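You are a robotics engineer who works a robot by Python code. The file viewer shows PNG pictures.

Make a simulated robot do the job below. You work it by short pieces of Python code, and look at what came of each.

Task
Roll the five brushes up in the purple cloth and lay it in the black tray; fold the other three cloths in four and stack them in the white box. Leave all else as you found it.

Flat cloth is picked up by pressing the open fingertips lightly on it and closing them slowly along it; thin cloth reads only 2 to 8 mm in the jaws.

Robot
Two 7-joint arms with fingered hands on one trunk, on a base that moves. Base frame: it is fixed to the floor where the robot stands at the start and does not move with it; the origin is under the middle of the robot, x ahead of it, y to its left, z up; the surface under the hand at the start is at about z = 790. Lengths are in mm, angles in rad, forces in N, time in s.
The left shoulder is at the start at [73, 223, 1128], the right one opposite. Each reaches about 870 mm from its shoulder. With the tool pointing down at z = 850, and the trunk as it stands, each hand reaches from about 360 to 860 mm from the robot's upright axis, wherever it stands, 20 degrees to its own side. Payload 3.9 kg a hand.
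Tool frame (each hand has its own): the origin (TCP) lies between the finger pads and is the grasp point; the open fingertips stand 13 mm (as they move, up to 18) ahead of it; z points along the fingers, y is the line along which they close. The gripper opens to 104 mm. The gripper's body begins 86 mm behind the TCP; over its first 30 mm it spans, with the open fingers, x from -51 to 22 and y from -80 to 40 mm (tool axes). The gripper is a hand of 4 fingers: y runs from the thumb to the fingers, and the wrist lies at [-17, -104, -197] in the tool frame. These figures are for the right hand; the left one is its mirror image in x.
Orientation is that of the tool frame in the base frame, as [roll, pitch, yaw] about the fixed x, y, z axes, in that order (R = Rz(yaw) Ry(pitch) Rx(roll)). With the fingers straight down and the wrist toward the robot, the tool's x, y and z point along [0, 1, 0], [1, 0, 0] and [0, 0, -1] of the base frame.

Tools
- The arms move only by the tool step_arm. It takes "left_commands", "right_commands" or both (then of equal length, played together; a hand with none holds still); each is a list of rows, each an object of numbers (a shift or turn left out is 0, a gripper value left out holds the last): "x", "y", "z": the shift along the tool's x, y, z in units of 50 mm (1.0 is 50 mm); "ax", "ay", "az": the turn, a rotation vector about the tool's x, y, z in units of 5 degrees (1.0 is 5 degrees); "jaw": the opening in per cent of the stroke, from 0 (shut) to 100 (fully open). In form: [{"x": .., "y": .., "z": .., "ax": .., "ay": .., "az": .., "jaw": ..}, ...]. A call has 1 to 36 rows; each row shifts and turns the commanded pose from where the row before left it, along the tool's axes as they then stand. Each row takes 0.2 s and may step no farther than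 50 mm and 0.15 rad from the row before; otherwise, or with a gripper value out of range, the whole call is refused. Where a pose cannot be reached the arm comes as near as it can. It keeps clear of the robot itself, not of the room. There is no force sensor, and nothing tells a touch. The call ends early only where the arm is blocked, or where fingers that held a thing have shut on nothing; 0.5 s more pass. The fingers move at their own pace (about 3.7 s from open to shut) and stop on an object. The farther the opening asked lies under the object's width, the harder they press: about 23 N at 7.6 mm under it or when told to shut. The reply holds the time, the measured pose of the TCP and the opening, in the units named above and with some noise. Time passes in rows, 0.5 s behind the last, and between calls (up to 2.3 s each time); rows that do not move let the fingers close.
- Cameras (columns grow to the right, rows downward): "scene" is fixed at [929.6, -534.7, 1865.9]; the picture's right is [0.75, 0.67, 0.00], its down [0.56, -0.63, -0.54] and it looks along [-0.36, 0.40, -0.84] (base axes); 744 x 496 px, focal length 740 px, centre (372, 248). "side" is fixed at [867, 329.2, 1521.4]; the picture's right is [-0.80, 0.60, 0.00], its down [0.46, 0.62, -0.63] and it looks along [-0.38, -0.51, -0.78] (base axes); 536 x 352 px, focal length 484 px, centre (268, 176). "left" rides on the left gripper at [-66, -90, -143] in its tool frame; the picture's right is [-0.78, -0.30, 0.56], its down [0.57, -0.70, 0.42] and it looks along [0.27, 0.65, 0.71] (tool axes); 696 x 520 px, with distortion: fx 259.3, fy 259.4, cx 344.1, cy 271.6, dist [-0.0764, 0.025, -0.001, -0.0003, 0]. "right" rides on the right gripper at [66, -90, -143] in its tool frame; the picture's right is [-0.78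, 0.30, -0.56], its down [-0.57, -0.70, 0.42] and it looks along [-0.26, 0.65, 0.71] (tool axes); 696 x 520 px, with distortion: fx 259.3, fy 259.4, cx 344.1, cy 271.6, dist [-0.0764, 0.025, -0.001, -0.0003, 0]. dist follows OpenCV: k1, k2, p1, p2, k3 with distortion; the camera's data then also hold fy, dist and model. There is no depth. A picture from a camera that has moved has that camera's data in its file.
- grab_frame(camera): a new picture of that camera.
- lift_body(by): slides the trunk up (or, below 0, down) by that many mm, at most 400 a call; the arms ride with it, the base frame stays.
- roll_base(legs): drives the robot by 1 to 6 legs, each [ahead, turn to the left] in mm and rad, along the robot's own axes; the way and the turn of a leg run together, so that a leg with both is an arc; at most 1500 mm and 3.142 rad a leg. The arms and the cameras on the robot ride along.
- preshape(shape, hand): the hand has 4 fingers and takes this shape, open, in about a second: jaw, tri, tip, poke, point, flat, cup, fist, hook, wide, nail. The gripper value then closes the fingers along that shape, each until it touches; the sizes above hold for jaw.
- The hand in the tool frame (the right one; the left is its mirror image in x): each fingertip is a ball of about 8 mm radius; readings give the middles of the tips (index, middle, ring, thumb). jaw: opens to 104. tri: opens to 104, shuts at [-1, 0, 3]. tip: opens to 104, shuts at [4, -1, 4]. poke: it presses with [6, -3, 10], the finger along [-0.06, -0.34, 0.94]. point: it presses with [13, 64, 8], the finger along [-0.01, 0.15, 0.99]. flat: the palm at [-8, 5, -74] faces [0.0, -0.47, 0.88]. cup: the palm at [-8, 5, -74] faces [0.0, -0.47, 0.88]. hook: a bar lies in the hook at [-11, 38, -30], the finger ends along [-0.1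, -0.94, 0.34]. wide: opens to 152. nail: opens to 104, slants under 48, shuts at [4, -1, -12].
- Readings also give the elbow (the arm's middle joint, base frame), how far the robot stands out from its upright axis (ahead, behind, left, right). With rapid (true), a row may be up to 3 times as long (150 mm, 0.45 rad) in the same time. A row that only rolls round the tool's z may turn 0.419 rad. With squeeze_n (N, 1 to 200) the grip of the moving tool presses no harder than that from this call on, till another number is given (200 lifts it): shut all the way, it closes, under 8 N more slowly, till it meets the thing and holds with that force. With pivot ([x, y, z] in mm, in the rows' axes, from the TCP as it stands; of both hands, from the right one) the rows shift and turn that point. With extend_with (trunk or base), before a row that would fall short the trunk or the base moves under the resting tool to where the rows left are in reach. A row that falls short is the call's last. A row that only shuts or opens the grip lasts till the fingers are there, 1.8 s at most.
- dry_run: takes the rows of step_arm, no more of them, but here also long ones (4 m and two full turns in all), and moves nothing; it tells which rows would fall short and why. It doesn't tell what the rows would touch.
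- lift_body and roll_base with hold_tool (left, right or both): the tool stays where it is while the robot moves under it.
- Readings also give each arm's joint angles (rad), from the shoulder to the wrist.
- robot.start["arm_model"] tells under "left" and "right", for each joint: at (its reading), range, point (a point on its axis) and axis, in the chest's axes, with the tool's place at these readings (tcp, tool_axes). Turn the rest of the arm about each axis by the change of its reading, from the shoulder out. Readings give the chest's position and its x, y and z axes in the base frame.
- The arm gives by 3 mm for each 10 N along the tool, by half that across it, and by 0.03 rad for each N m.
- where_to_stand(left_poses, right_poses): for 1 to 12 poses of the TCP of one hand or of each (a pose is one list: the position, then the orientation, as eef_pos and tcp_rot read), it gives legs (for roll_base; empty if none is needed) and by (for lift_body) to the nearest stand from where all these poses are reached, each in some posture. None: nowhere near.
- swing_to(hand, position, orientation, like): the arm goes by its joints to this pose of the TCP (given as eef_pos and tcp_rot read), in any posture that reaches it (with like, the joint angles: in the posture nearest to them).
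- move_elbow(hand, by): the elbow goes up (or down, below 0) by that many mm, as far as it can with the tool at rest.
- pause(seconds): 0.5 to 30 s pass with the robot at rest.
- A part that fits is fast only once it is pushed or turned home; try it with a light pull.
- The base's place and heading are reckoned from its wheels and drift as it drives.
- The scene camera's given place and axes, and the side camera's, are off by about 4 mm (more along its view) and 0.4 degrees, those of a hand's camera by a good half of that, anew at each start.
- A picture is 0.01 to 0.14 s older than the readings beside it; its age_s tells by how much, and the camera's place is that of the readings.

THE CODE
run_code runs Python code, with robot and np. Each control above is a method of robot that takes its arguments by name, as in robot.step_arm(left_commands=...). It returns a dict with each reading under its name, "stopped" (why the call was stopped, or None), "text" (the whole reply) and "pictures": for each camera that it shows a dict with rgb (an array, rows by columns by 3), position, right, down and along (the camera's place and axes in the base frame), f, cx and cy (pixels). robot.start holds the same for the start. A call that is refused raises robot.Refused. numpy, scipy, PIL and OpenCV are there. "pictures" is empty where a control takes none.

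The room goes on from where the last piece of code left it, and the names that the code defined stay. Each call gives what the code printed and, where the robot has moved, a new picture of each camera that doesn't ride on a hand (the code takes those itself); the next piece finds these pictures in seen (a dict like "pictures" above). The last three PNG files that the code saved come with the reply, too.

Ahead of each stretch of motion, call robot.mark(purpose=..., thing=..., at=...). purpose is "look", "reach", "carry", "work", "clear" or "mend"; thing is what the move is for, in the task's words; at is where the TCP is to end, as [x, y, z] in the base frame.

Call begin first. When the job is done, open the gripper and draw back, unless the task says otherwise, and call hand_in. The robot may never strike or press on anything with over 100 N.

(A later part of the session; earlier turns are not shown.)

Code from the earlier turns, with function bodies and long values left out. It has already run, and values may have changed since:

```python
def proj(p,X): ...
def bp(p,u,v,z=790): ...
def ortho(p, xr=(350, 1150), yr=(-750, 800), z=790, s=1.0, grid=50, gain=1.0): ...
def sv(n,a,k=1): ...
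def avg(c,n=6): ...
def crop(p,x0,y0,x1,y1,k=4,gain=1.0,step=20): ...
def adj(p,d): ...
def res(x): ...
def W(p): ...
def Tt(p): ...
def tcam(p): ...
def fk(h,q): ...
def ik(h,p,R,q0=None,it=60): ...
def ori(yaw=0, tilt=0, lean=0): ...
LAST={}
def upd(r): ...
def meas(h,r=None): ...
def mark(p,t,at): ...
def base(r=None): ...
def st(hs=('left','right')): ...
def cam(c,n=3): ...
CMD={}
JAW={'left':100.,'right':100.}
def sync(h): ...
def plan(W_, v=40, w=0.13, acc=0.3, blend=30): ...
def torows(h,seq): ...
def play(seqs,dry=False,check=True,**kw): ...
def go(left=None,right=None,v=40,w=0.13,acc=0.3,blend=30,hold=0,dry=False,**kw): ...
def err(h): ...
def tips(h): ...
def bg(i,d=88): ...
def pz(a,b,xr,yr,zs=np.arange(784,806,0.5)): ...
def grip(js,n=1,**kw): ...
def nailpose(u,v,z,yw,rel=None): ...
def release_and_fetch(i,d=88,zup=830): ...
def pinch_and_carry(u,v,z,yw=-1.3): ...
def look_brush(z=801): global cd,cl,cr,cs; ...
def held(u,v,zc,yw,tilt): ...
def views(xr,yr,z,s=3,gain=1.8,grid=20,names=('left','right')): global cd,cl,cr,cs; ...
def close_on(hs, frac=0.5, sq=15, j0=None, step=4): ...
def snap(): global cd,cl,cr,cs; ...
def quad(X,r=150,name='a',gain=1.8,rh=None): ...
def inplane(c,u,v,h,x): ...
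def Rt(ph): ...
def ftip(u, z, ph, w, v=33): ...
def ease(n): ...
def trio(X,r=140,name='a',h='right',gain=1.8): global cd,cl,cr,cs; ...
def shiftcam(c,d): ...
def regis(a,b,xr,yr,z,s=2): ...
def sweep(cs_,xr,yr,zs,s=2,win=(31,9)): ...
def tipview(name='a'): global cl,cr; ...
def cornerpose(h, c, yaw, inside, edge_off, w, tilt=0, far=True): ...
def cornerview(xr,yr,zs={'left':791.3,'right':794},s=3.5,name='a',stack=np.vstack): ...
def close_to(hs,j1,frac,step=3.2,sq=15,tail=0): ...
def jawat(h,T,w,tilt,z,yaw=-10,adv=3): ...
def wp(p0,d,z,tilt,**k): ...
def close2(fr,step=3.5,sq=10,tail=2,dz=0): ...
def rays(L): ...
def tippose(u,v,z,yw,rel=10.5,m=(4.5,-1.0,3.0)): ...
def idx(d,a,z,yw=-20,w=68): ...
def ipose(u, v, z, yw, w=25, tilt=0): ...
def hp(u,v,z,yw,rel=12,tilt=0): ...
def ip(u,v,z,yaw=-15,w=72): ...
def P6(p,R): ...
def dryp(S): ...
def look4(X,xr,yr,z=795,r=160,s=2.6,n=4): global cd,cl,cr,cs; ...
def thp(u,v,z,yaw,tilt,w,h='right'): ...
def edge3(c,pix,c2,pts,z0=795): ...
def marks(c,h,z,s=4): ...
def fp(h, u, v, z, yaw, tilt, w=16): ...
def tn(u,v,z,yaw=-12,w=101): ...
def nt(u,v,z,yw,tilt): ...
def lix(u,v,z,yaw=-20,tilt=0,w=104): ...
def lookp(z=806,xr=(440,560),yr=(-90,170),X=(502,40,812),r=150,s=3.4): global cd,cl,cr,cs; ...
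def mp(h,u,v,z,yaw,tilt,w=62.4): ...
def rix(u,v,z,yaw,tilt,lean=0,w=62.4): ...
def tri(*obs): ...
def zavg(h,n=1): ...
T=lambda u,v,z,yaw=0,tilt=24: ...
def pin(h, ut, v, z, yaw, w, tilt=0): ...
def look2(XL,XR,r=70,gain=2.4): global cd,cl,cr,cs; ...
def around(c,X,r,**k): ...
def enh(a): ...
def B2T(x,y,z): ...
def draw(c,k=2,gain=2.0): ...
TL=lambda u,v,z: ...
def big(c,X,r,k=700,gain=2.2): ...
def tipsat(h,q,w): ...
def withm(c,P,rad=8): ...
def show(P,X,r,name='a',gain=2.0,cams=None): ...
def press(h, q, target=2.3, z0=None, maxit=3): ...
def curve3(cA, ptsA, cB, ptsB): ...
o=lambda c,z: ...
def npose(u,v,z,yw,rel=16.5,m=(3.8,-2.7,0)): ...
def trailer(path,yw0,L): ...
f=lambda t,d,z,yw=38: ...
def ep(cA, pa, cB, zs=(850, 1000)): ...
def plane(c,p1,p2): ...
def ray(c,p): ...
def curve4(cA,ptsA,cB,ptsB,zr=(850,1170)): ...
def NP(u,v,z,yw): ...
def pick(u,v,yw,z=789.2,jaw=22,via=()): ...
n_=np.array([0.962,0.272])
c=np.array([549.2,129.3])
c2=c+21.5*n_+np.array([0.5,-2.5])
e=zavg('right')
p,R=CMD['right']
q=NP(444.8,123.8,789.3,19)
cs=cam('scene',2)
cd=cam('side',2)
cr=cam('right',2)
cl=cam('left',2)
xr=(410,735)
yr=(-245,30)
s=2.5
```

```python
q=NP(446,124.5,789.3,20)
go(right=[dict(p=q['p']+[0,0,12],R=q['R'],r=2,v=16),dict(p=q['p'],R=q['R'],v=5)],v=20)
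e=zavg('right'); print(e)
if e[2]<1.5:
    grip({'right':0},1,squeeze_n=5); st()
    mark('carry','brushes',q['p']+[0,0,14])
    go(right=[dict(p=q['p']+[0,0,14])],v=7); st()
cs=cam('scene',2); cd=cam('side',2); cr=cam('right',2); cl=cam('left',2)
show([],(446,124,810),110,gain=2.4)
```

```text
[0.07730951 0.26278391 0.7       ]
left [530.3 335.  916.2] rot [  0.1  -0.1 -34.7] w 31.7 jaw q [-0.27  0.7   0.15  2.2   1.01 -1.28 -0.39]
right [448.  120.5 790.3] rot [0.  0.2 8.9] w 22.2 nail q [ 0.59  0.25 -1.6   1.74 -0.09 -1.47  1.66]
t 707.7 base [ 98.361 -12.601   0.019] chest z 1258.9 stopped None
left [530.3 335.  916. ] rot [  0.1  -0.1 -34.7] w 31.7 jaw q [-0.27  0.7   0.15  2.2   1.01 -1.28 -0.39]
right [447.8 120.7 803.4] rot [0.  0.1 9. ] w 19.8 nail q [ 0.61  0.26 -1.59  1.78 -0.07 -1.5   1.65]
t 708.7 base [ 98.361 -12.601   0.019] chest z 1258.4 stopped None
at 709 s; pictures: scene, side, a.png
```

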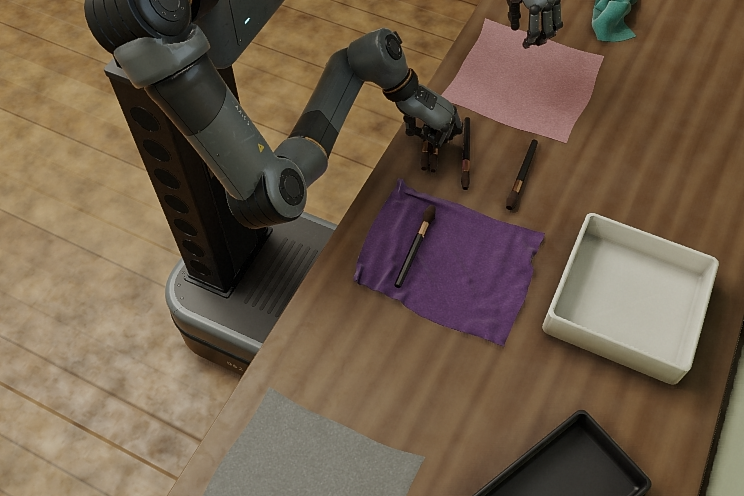

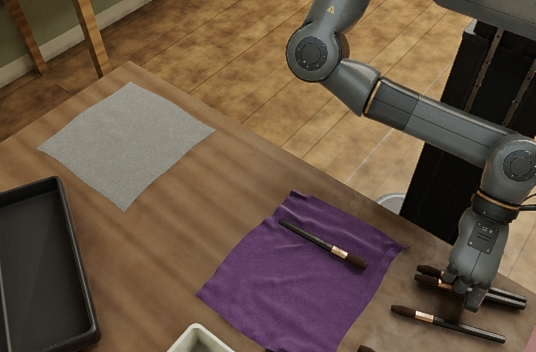

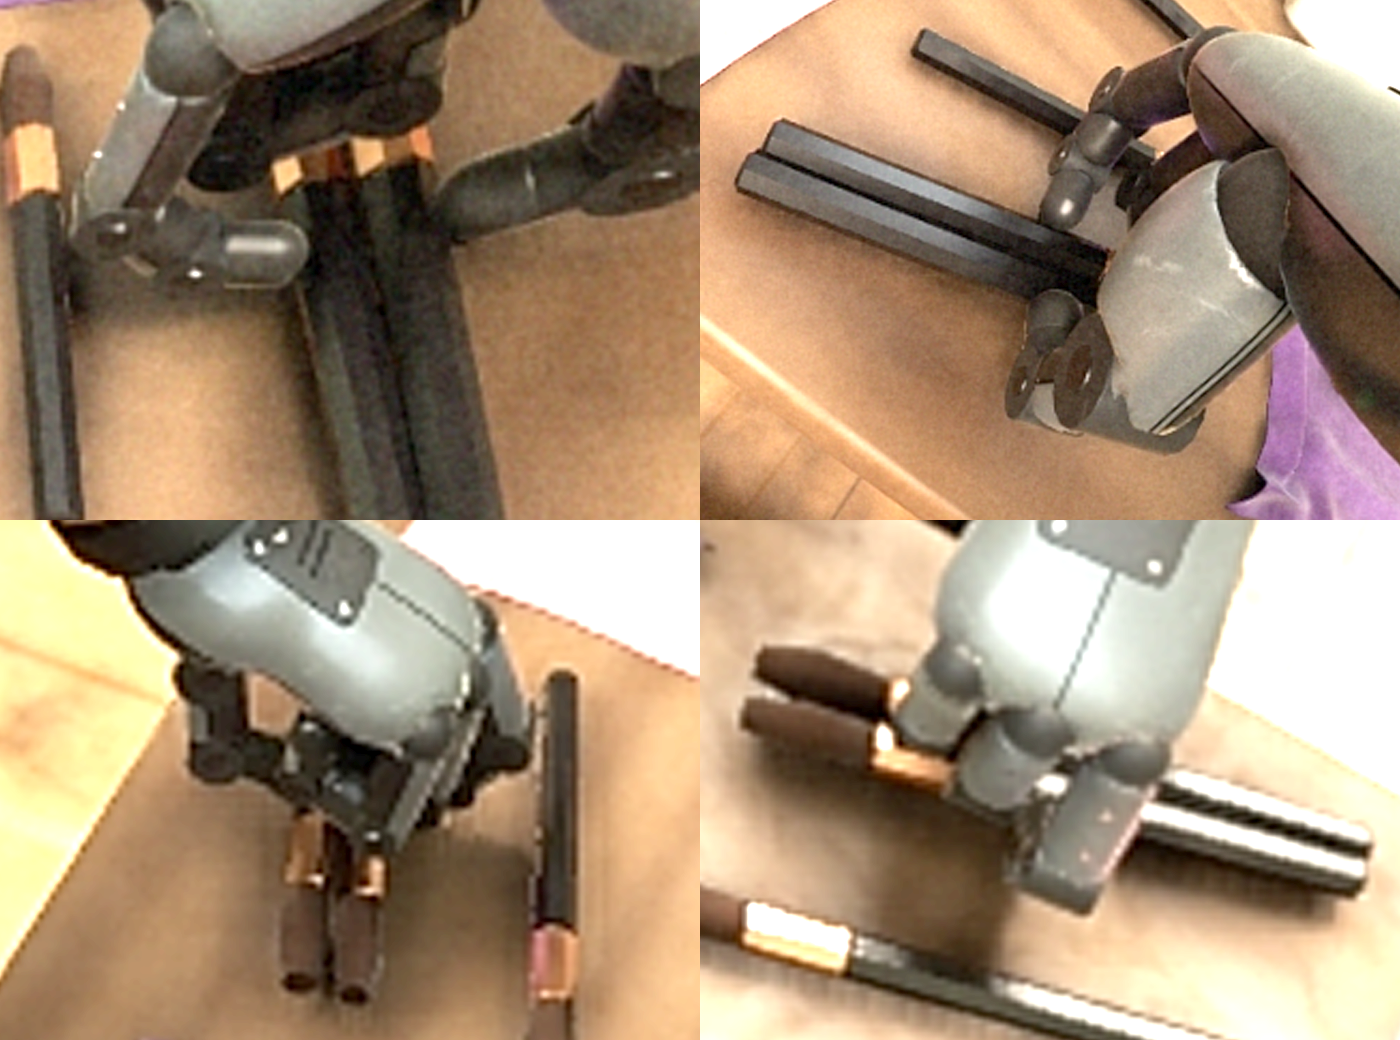

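```python
qe=NP(541.5,-108.5,805.5,4.3)
mark('carry','brushes',qe['p'])
s_=plan({'right':[dict(NP(450,95,815,17),r=20),dict(NP(480,-30,817,9),r=50),dict(NP(541.5,-106,815,4.3),r=10),dict(qe,v=10)]},v=42,acc=0.4)
s_['right']+=[(qe['p'],qe['R'],0)]+[(qe['p'],qe['R'],36)]
print(len(s_['right']))
play(s_,check=False); st()
cs=cam('scene',2); cd=cam('side',2); cr=cam('right',2); cl=cam('left',2)
show([],(530,-105,800),130,gain=2.4)
```

```text
11
left [530.4 334.9 916.2] rot [  0.1  -0.1 -34.7] w 31.7 jaw q [-0.27  0.7   0.15  2.2   1.01 -1.28 -0.39]
right [ 542.2 -112.8  805.8] rot [ 0.1  0.  -6.7] w 37.2 nail q [ 0.5   0.9  -1.39  2.06 -0.02 -1.28  1.71]
t 712.5 base [ 98.361 -12.601   0.019] chest z 1258.7 stopped None
at 713 s; pictures: scene, side, a.png
```

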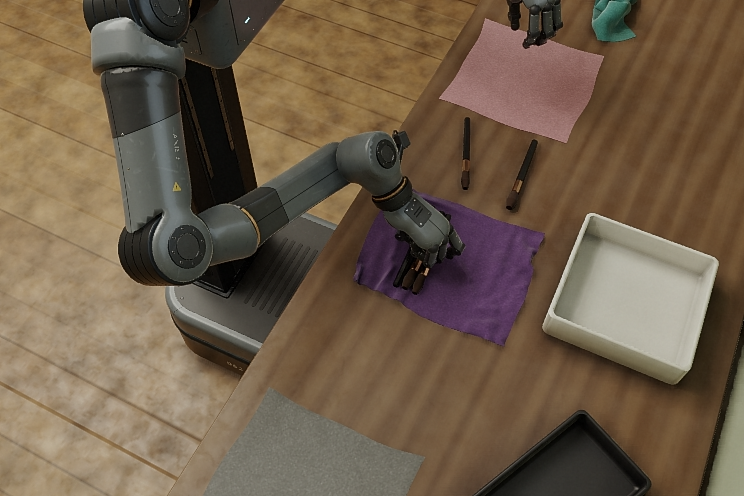

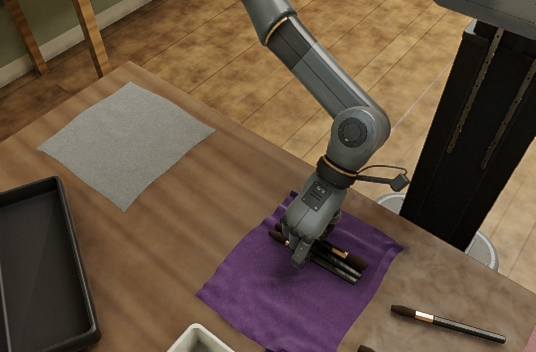

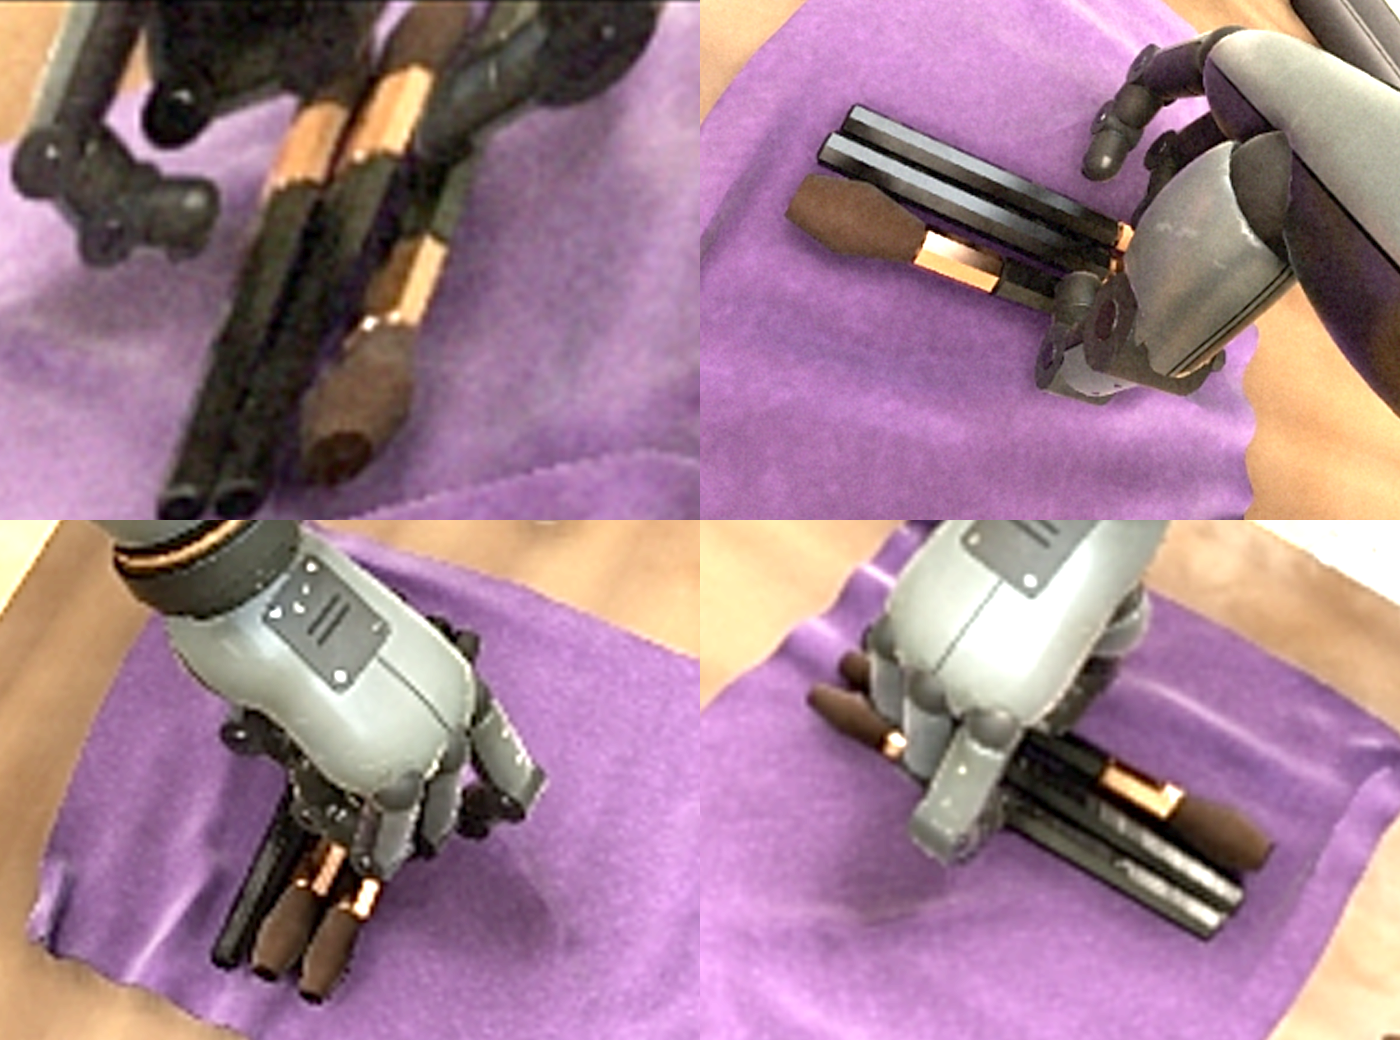

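```python
def pick(u,v,yw,z=789.4,jaw=22,via=()):
    q=NP(u,v,z,yw); mark('reach','brushes',q['p'])
    w=[dict(x) for x in via]+[dict(p=q['p']+[0,0,40],R=q['R'],r=20),dict(p=q['p']+[0,0,9],R=q['R'],r=2,v=18),dict(p=q['p'],R=q['R'],v=5)]; w[min(1,len(via))]['jaw']=jaw
    go(right=w,v=38,w=0.14); e=zavg('right')
    if e[2]>1.8: print('blocked',e); return 0
    grip({'right':0},1,squeeze_n=5); print('pick err',e.round(1),'w',LAST['right_grip_width']); return LAST['right_grip_width']
p,R=CMD['right']
w_=pick(516.5,121.5,21.3,via=[dict(p=p+[0,0,35],r=15,v=20),dict(p=[530,10,855],R=ori(3),r=40)])
if 5<w_<14:
    p,R=CMD['right']; qe=NP(565,-103,806.5,181)
    mark('carry','brushes',qe['p'])
    go(right=[dict(p=p+[0,0,32],r=10,v=9),dict(NP(530,40,855,58),r=40),dict(NP(555,-60,855,118),r=40),dict(NP(565,-103,835,181),r=10),dict(qe,v=9)],v=36,w=0.14)
    st(); print(zavg('right'))
cs=cam('scene',2); cd=cam('side',2); cr=cam('right',2); cl=cam('left',2)
show([],(550,-105,805),130,gain=2.4)
```

```text
pick err [0.7 0.5 0.4] w 8.6
left [530.5 335.  916.1] rot [  0.1  -0.1 -34.7] w 31.7 jaw q [-0.27  0.7   0.15  2.2   1.01 -1.28 -0.39]
right [565.5 -98.3 806.1] rot [  0.1   0.2 170. ] w 7.7 nail q [ 1.21  0.6  -1.6   1.33  2.02 -1.4  -2.12]
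t 723.4 base [ 98.361 -12.601   0.019] chest z 1259.2 stopped None
[ 0.80467455  0.07221493 -0.4       ]
at 723 s; pictures: scene, side, a.png
```

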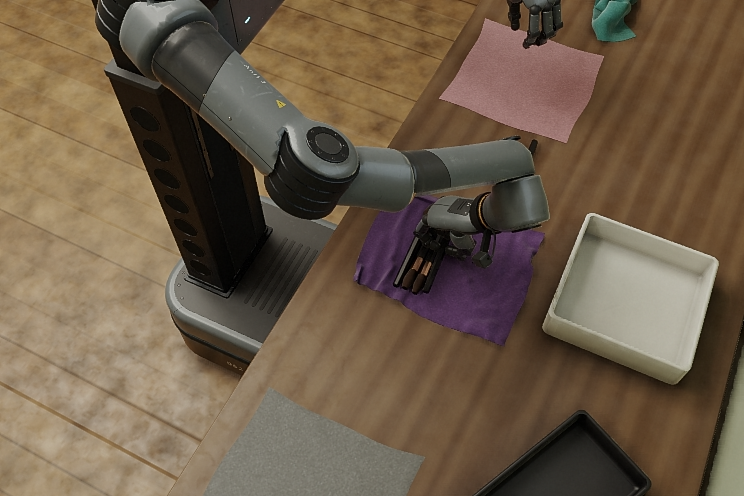

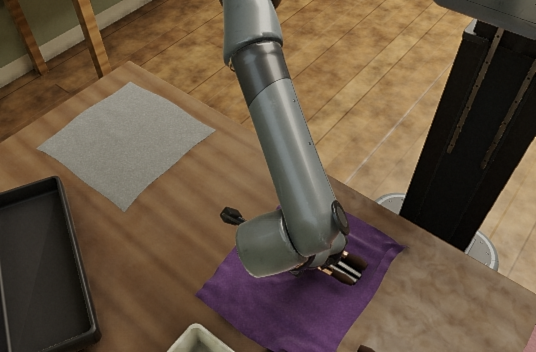

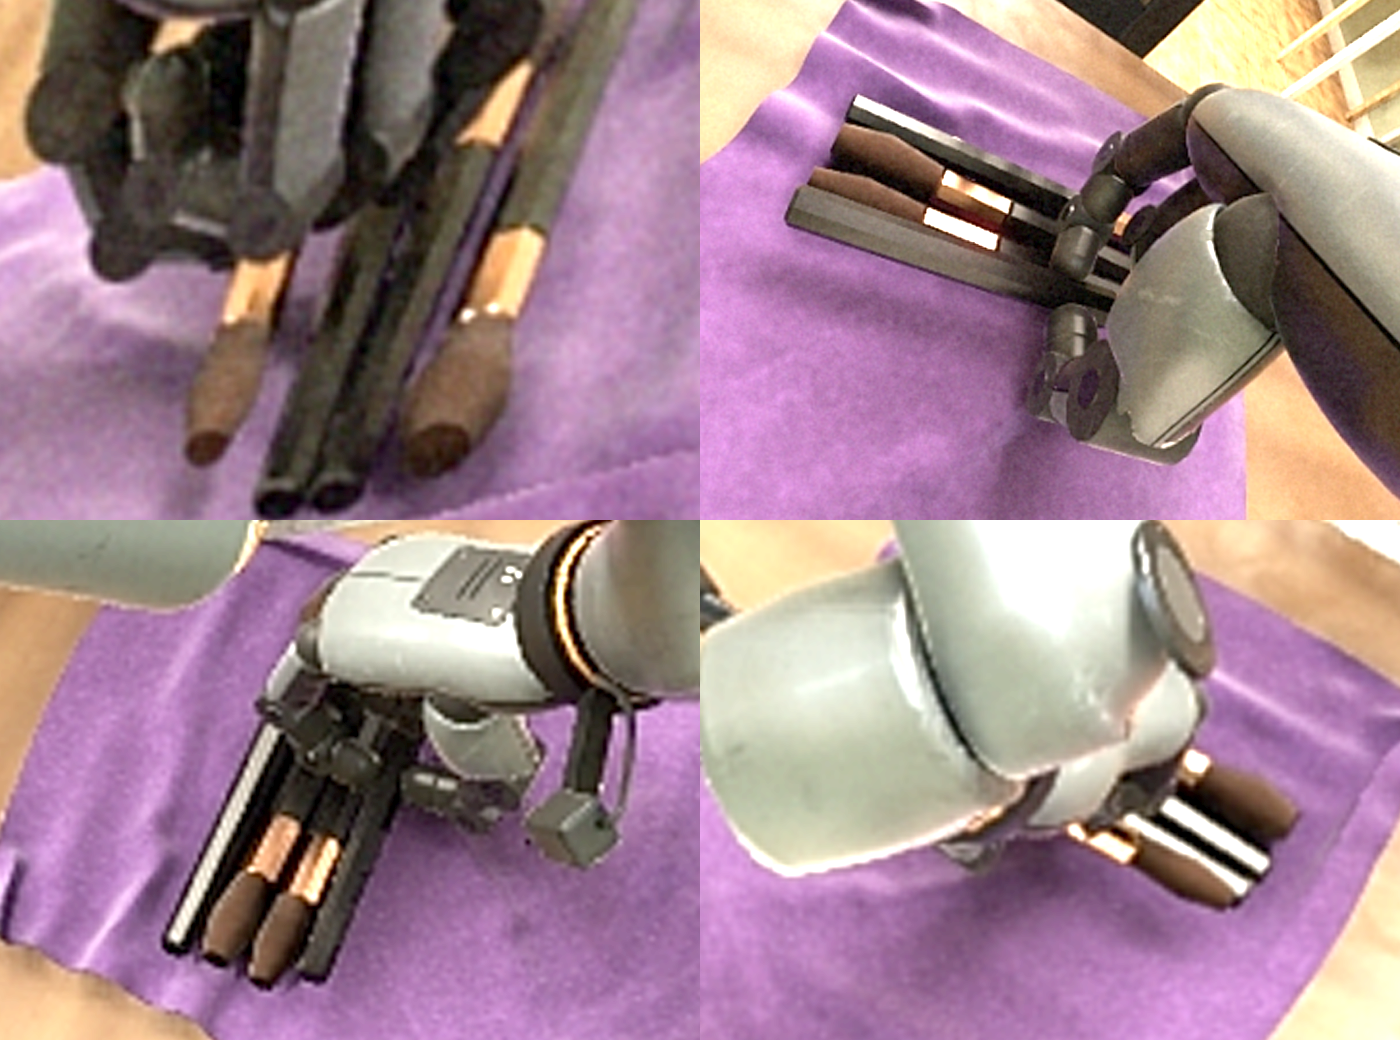

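```python
p,R=CMD['right']
go(right=[dict(p=p-[0,0,1],R=R)],v=4); grip({'right':19},2)
w_=pick(629,121,5.2,via=[dict(p=p+[0,0,35],r=15,v=20),dict(NP(585,-50,870,120),r=50),dict(NP(615,60,865,50),r=40)])
if 5<w_<14:
    p,R=CMD['right']; qe=NP(582,-108.5,805,6.5)
    mark('carry','brushes',qe['p'])
    go(right=[dict(p=p+[0,0,30],r=12,v=9),dict(NP(600,-30,835,6),r=50),dict(NP(582,-108.5,826,6.5),r=10),dict(qe,v=9)],v=36,w=0.14)
    st(); print(zavg('right'))
    grip({'right':19},2)
    mark('clear','brushes',[500,-200,870])
    go(right=[dict(p=qe['p']+[0,0,35],r=15,v=20),dict(p=[500,-200,875],R=ori(8))],v=36)
    upd(robot.preshape(shape='jaw',hand='right')); JAW['right']=100
lookp(z=801,xr=(410,735),yr=(-255,35),X=(550,-105,800),r=190,s=2.3)
```

```text
pick err [ 0.9  0.1 -0.3] w 9.7
left [530.4 334.9 916.2] rot [  0.1  -0.1 -34.7] w 31.7 jaw q [-0.27  0.7   0.15  2.2   1.01 -1.28 -0.39]
right [ 583.4 -113.5  803.9] rot [ 0.   0.1 -4.4] w 7.0 nail q [ 0.64  0.9  -1.44  1.96  0.09 -1.18  1.7 ]
t 736.2 base [ 98.361 -12.601   0.019] chest z 1259.2 stopped None
[ 0.69198951 -0.40231859 -1.1       ]
at 742 s; pictures: scene, side, b.png, c.png
```

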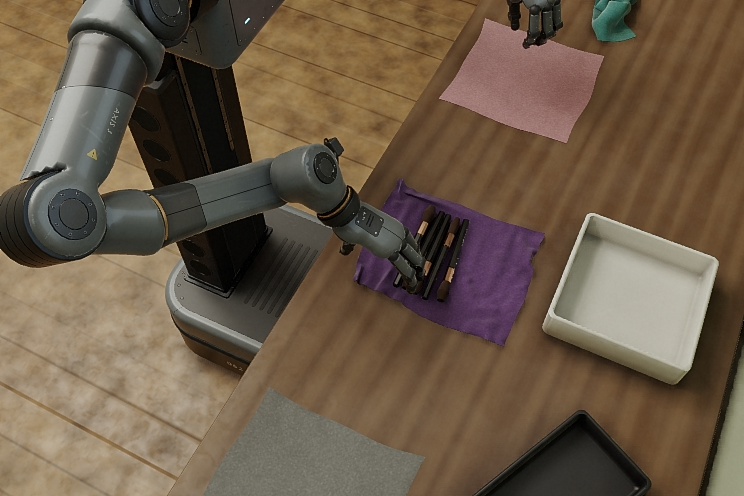

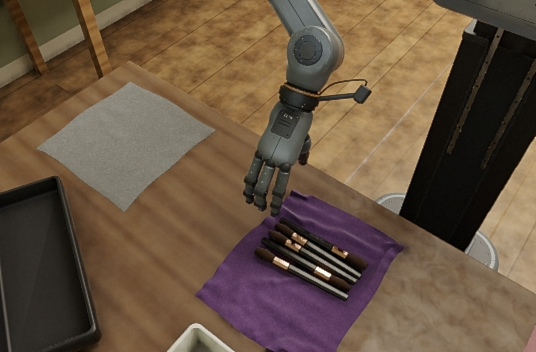

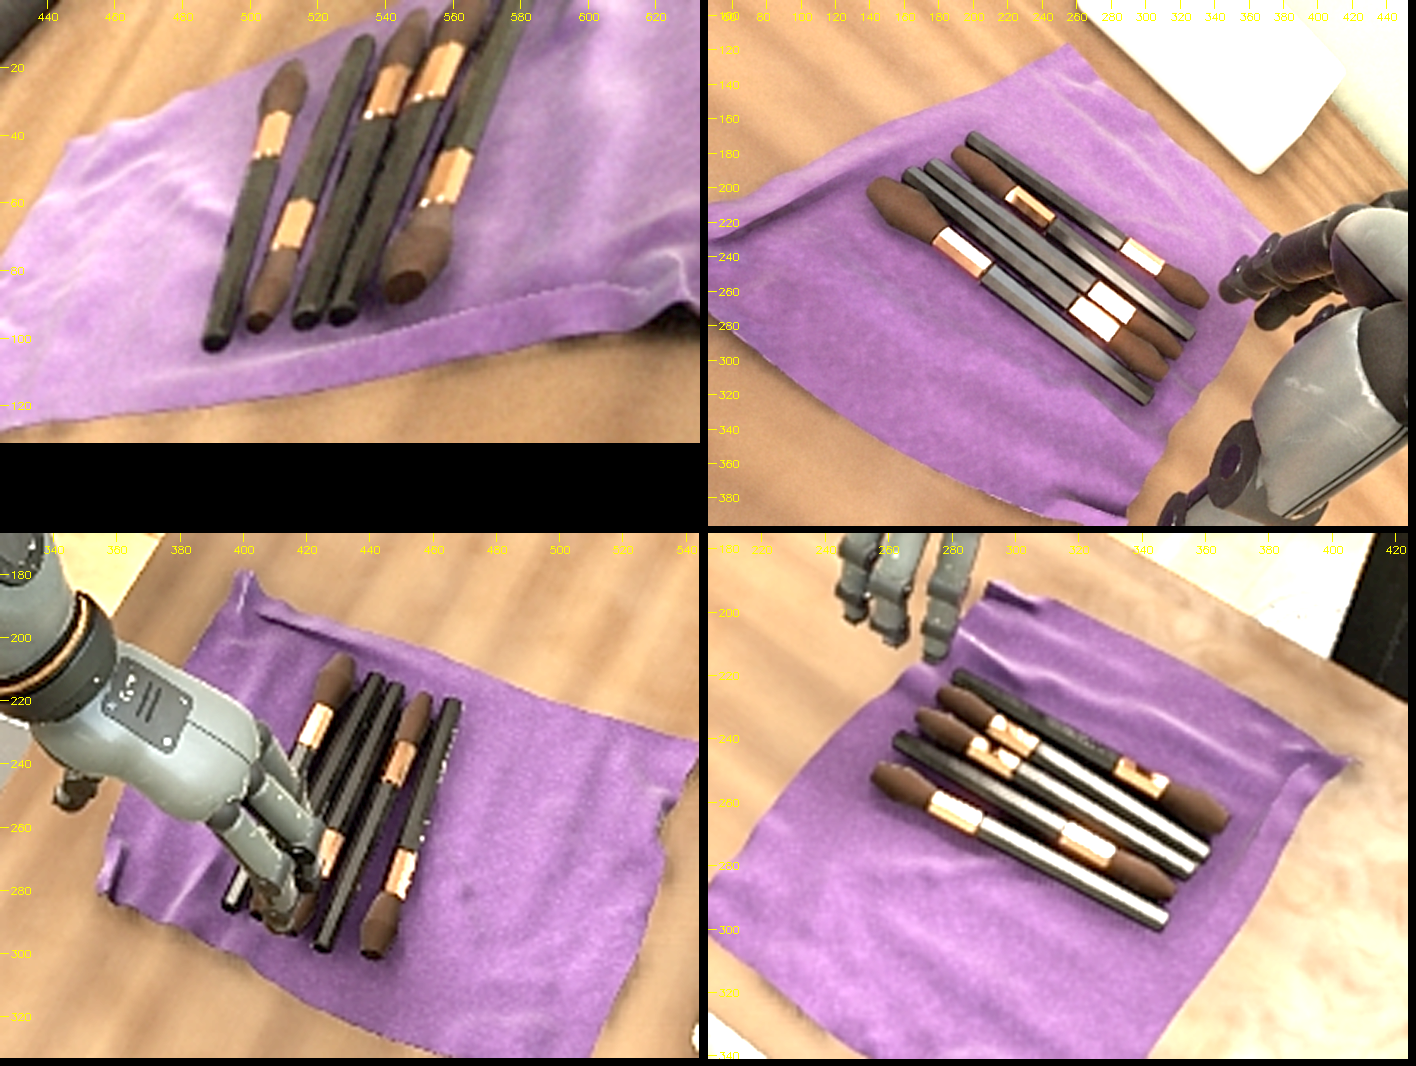

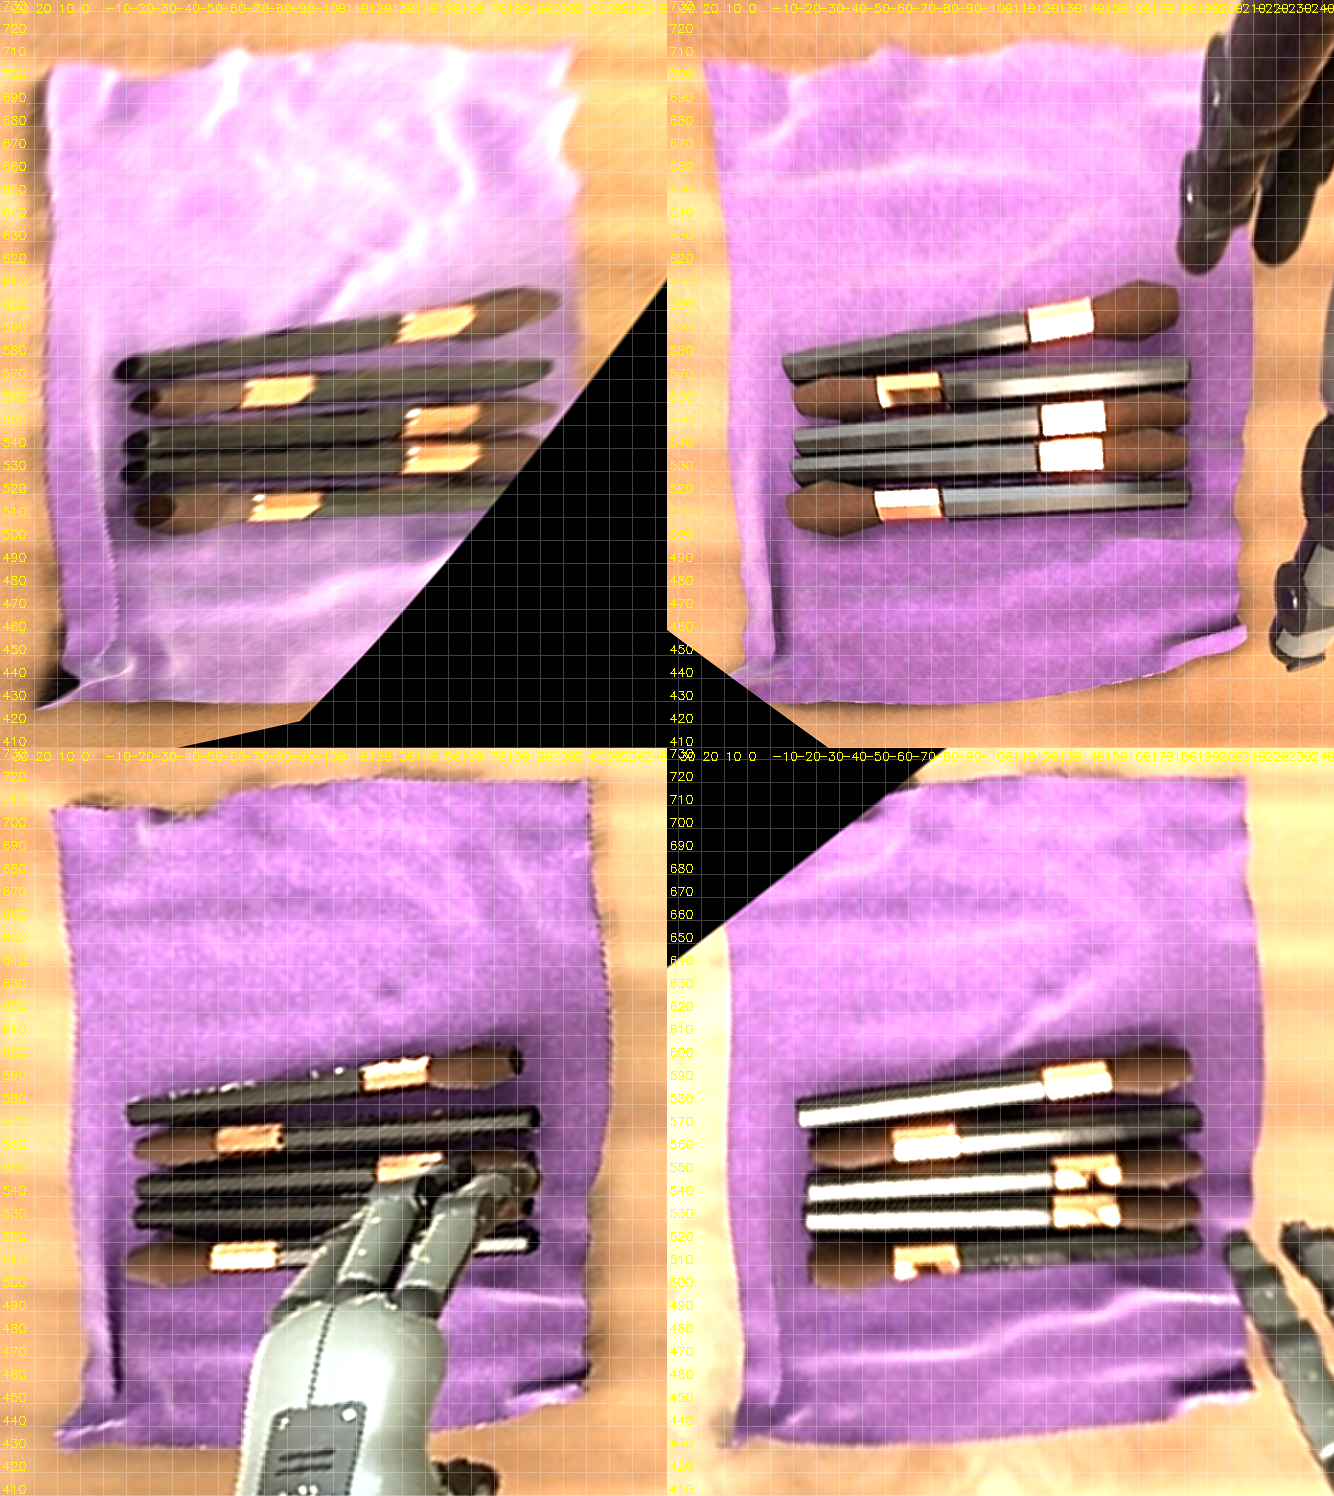

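```python
Rg=ori(5,1.0); pg=np.array([552.5,-100,808.5])
mark('work','brushes',[544,-101,808.5])
go(right=[dict(p=pg+[-5,-15,50],R=Rg,r=25),dict(p=pg+[0,0,12],R=Rg,r=3,v=18),dict(p=pg,R=Rg,v=6)],v=32)
e=zavg('right'); print(e,tips('right').round(1))
if e[2]<1.5:
    rows=[]
    for j in (96,92,88,84,80,76,72,68,64,64):
        w=j*1.04; cu=552.5 if w>=85 else 510+max(w,68)/2
        rows.append((np.array([cu,-100+(cu-552.5)*0.087,808.8]),Rg,j))
    play({'right':rows},squeeze_n=4); st(); print(tips('right').round(1))
lookp(z=801,xr=(410,735),yr=(-255,35),X=(550,-105,800),r=120,s=2.3)
```

```text
[ 0.42450308  0.05584615 -0.5       ] [[ 610.9  -82.6  805.5]
 [ 613.5 -105.9  805.4]
 [ 616.7 -129.7  808.8]
 [ 493.8 -105.5  806.1]]
left [530.4 335.  916.2] rot [  0.1  -0.1 -34.7] w 31.7 jaw q [-0.27  0.7   0.15  2.2   1.01 -1.28 -0.39]
right [ 544.1 -100.7  808.5] rot [ 0.  -0.8  4.8] w 70.4 jaw q [ 0.6   0.96 -1.48  2.07 -0.01 -1.13  1.64]
t 747.4 base [ 98.361 -12.601   0.019] chest z 1258.7 stopped None
[[ 584.6  -85.4  804.3]
 [ 587.9 -107.6  804.8]
 [ 588.3 -130.4  809.4]
 [ 502.8 -105.   804.9]]
at 747 s; pictures: scene, side, b.png, c.png
```

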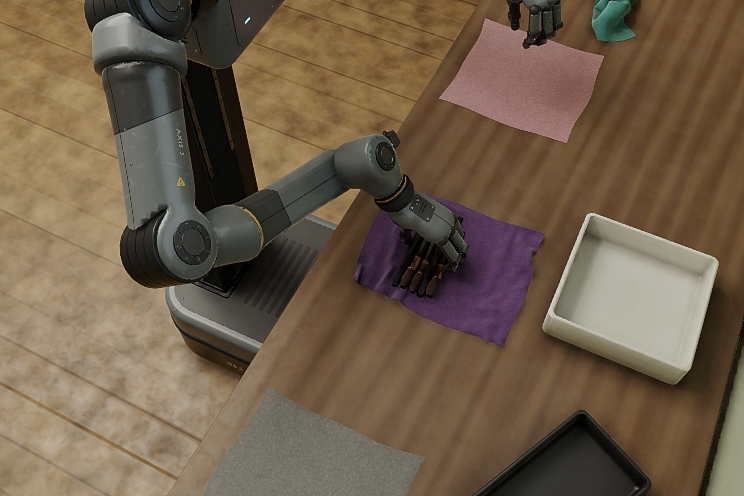

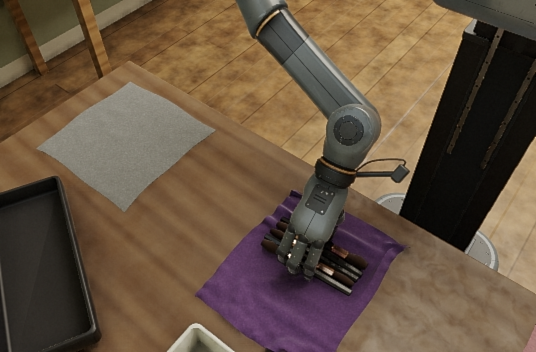

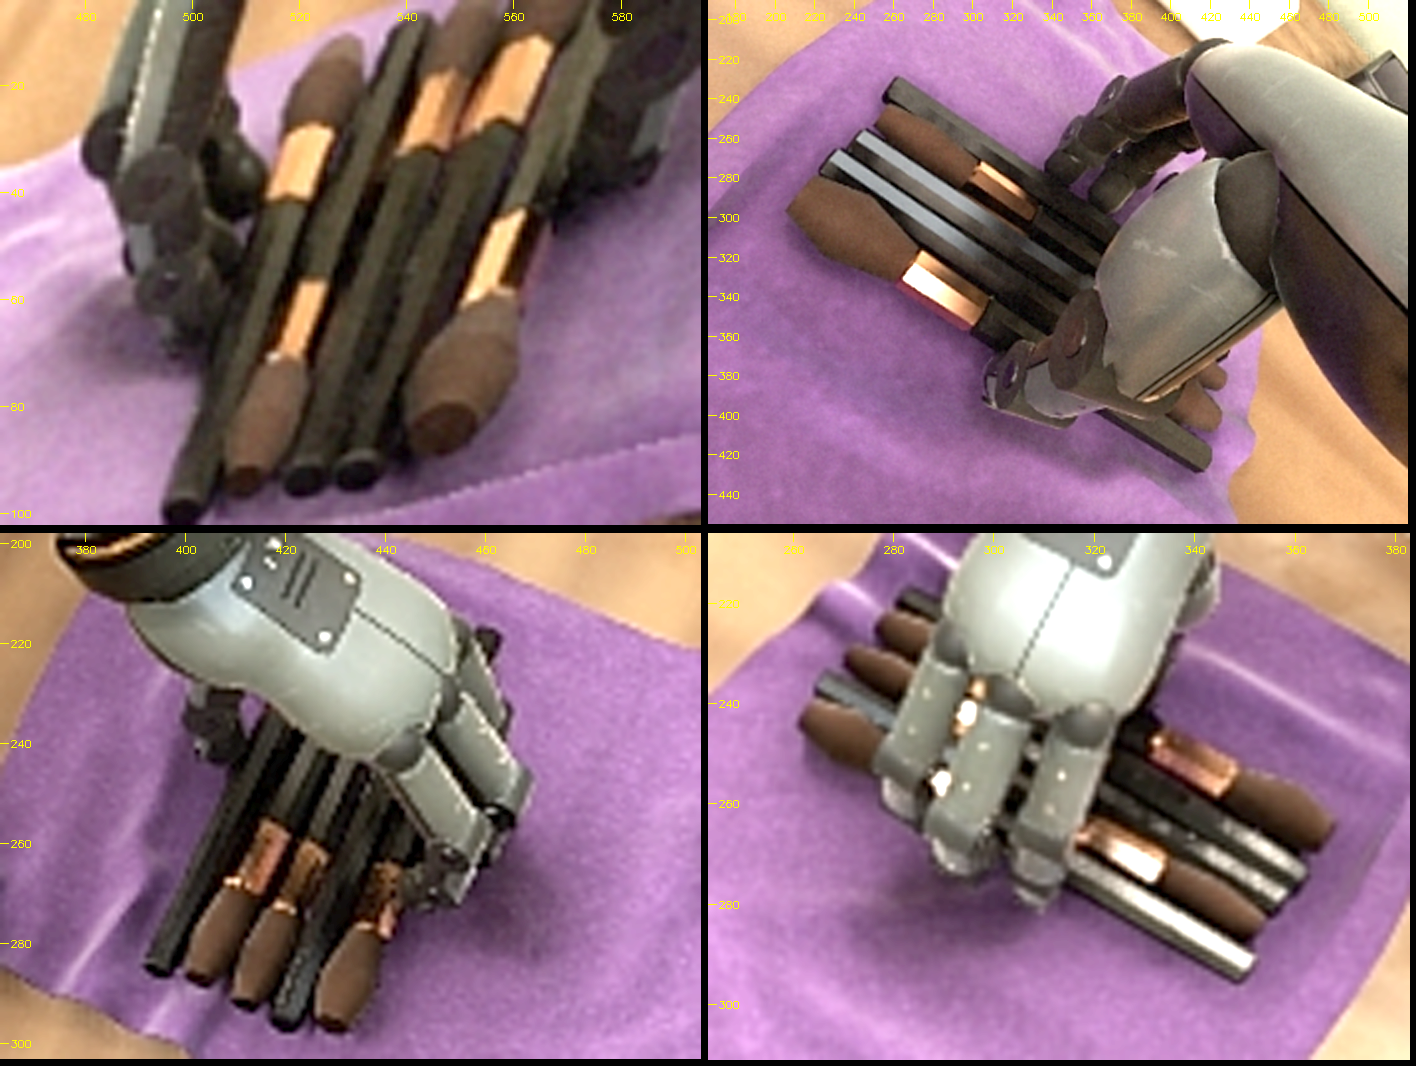

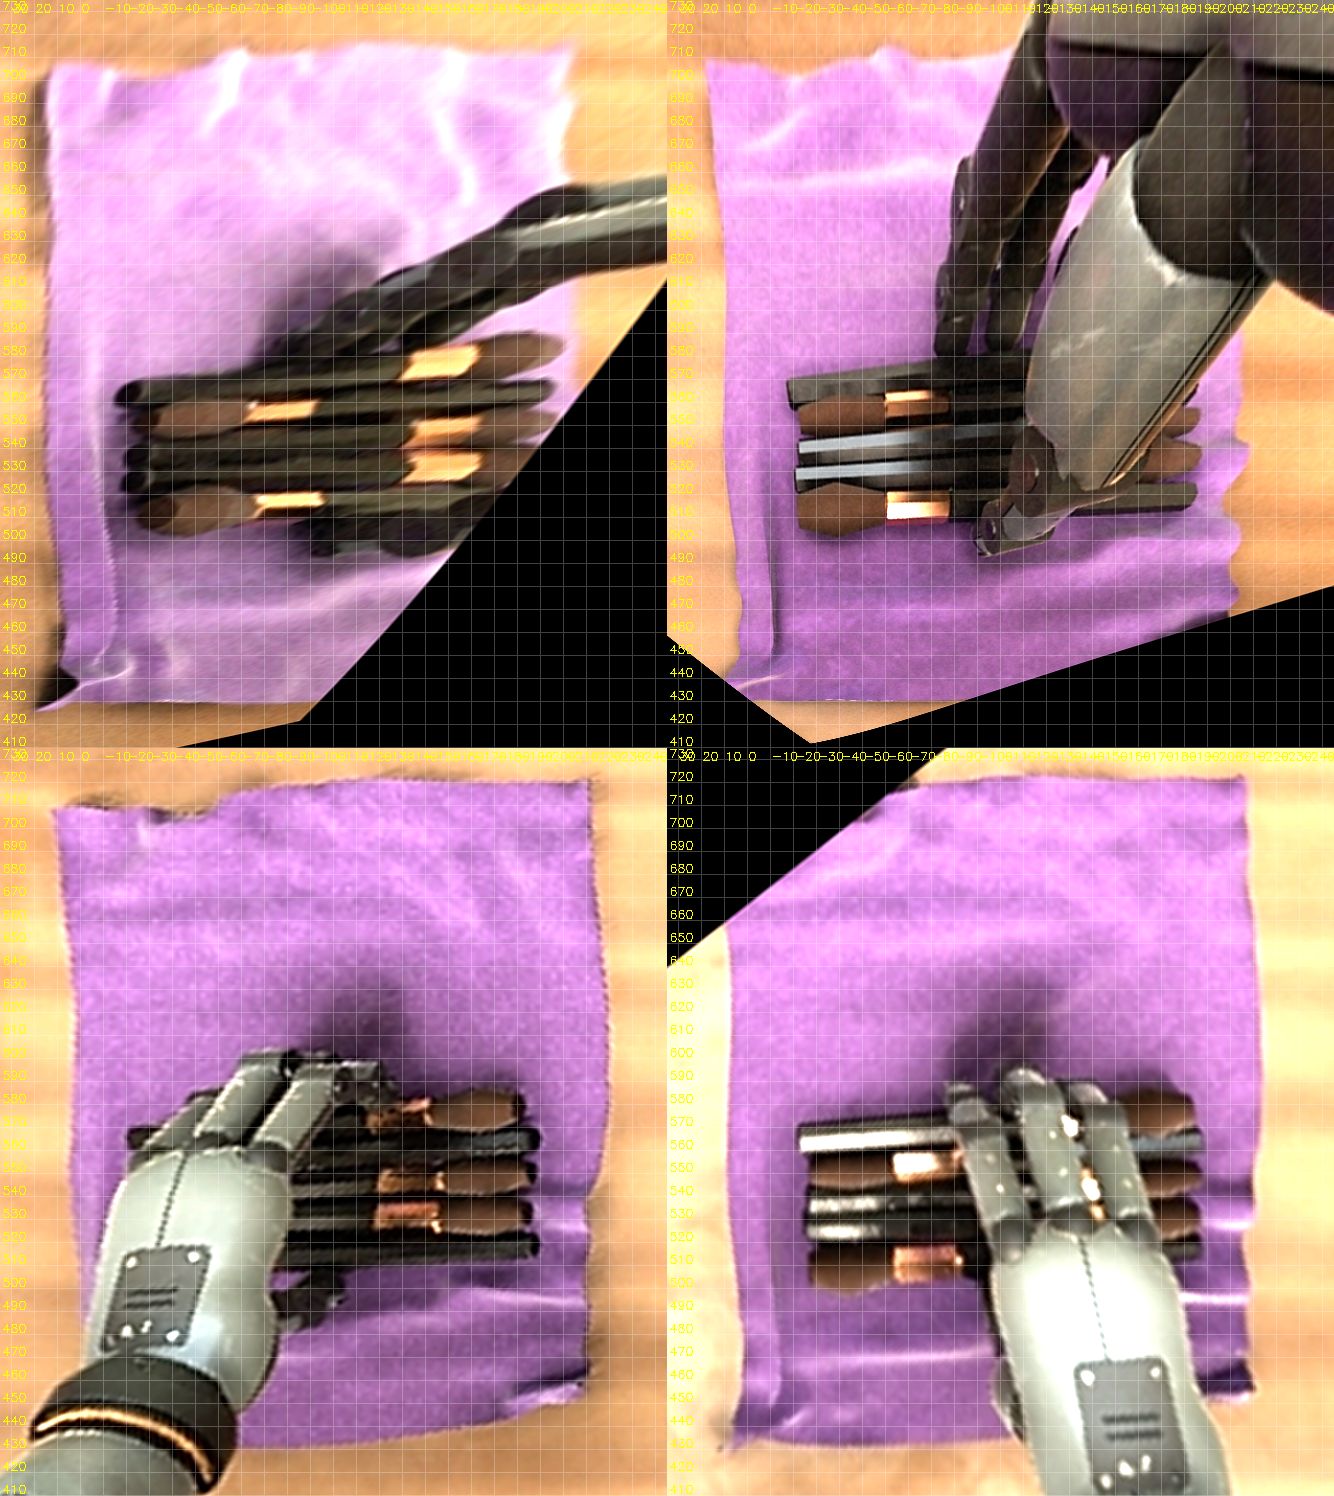

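```python
p,R=CMD['right']; pl,Rl=CMD['left']
mark('reach','purple cloth',[455,-205,860])
grip({'right':76},1,squeeze_n=12)
go(right=[dict(p=p+[0,0,40],r=15,v=22),dict(p=[480,-180,865],R=ori(5),r=40,jaw=33),dict(p=[450,-210,850],R=ori(5))],
   left=[dict(p=pl+[-10,-50,0]),dict(p=[455,90,885],R=ori(-10),jaw=33),dict(p=[440,8,850],R=ori(-3))],v=38)
st()
look2((440,0,800),(458,-200,800),r=45)
```

```text
left [441.9   7.1 851.2] rot [ 0.4 -0.2 -3. ] w 32.6 jaw q [-0.34  0.2  -0.97  2.13 -0.61 -1.31  0.79]
right [ 449.9 -210.8  848.8] rot [0.2 0.1 4.8] w 34.8 jaw q [ 0.37  1.49 -1.48  2.43 -0.24 -0.96  1.75]
t 751.3 base [ 98.361 -12.601   0.019] chest z 1259.1 stopped None
at 751 s; pictures: scene, side, a.png, b.png
```

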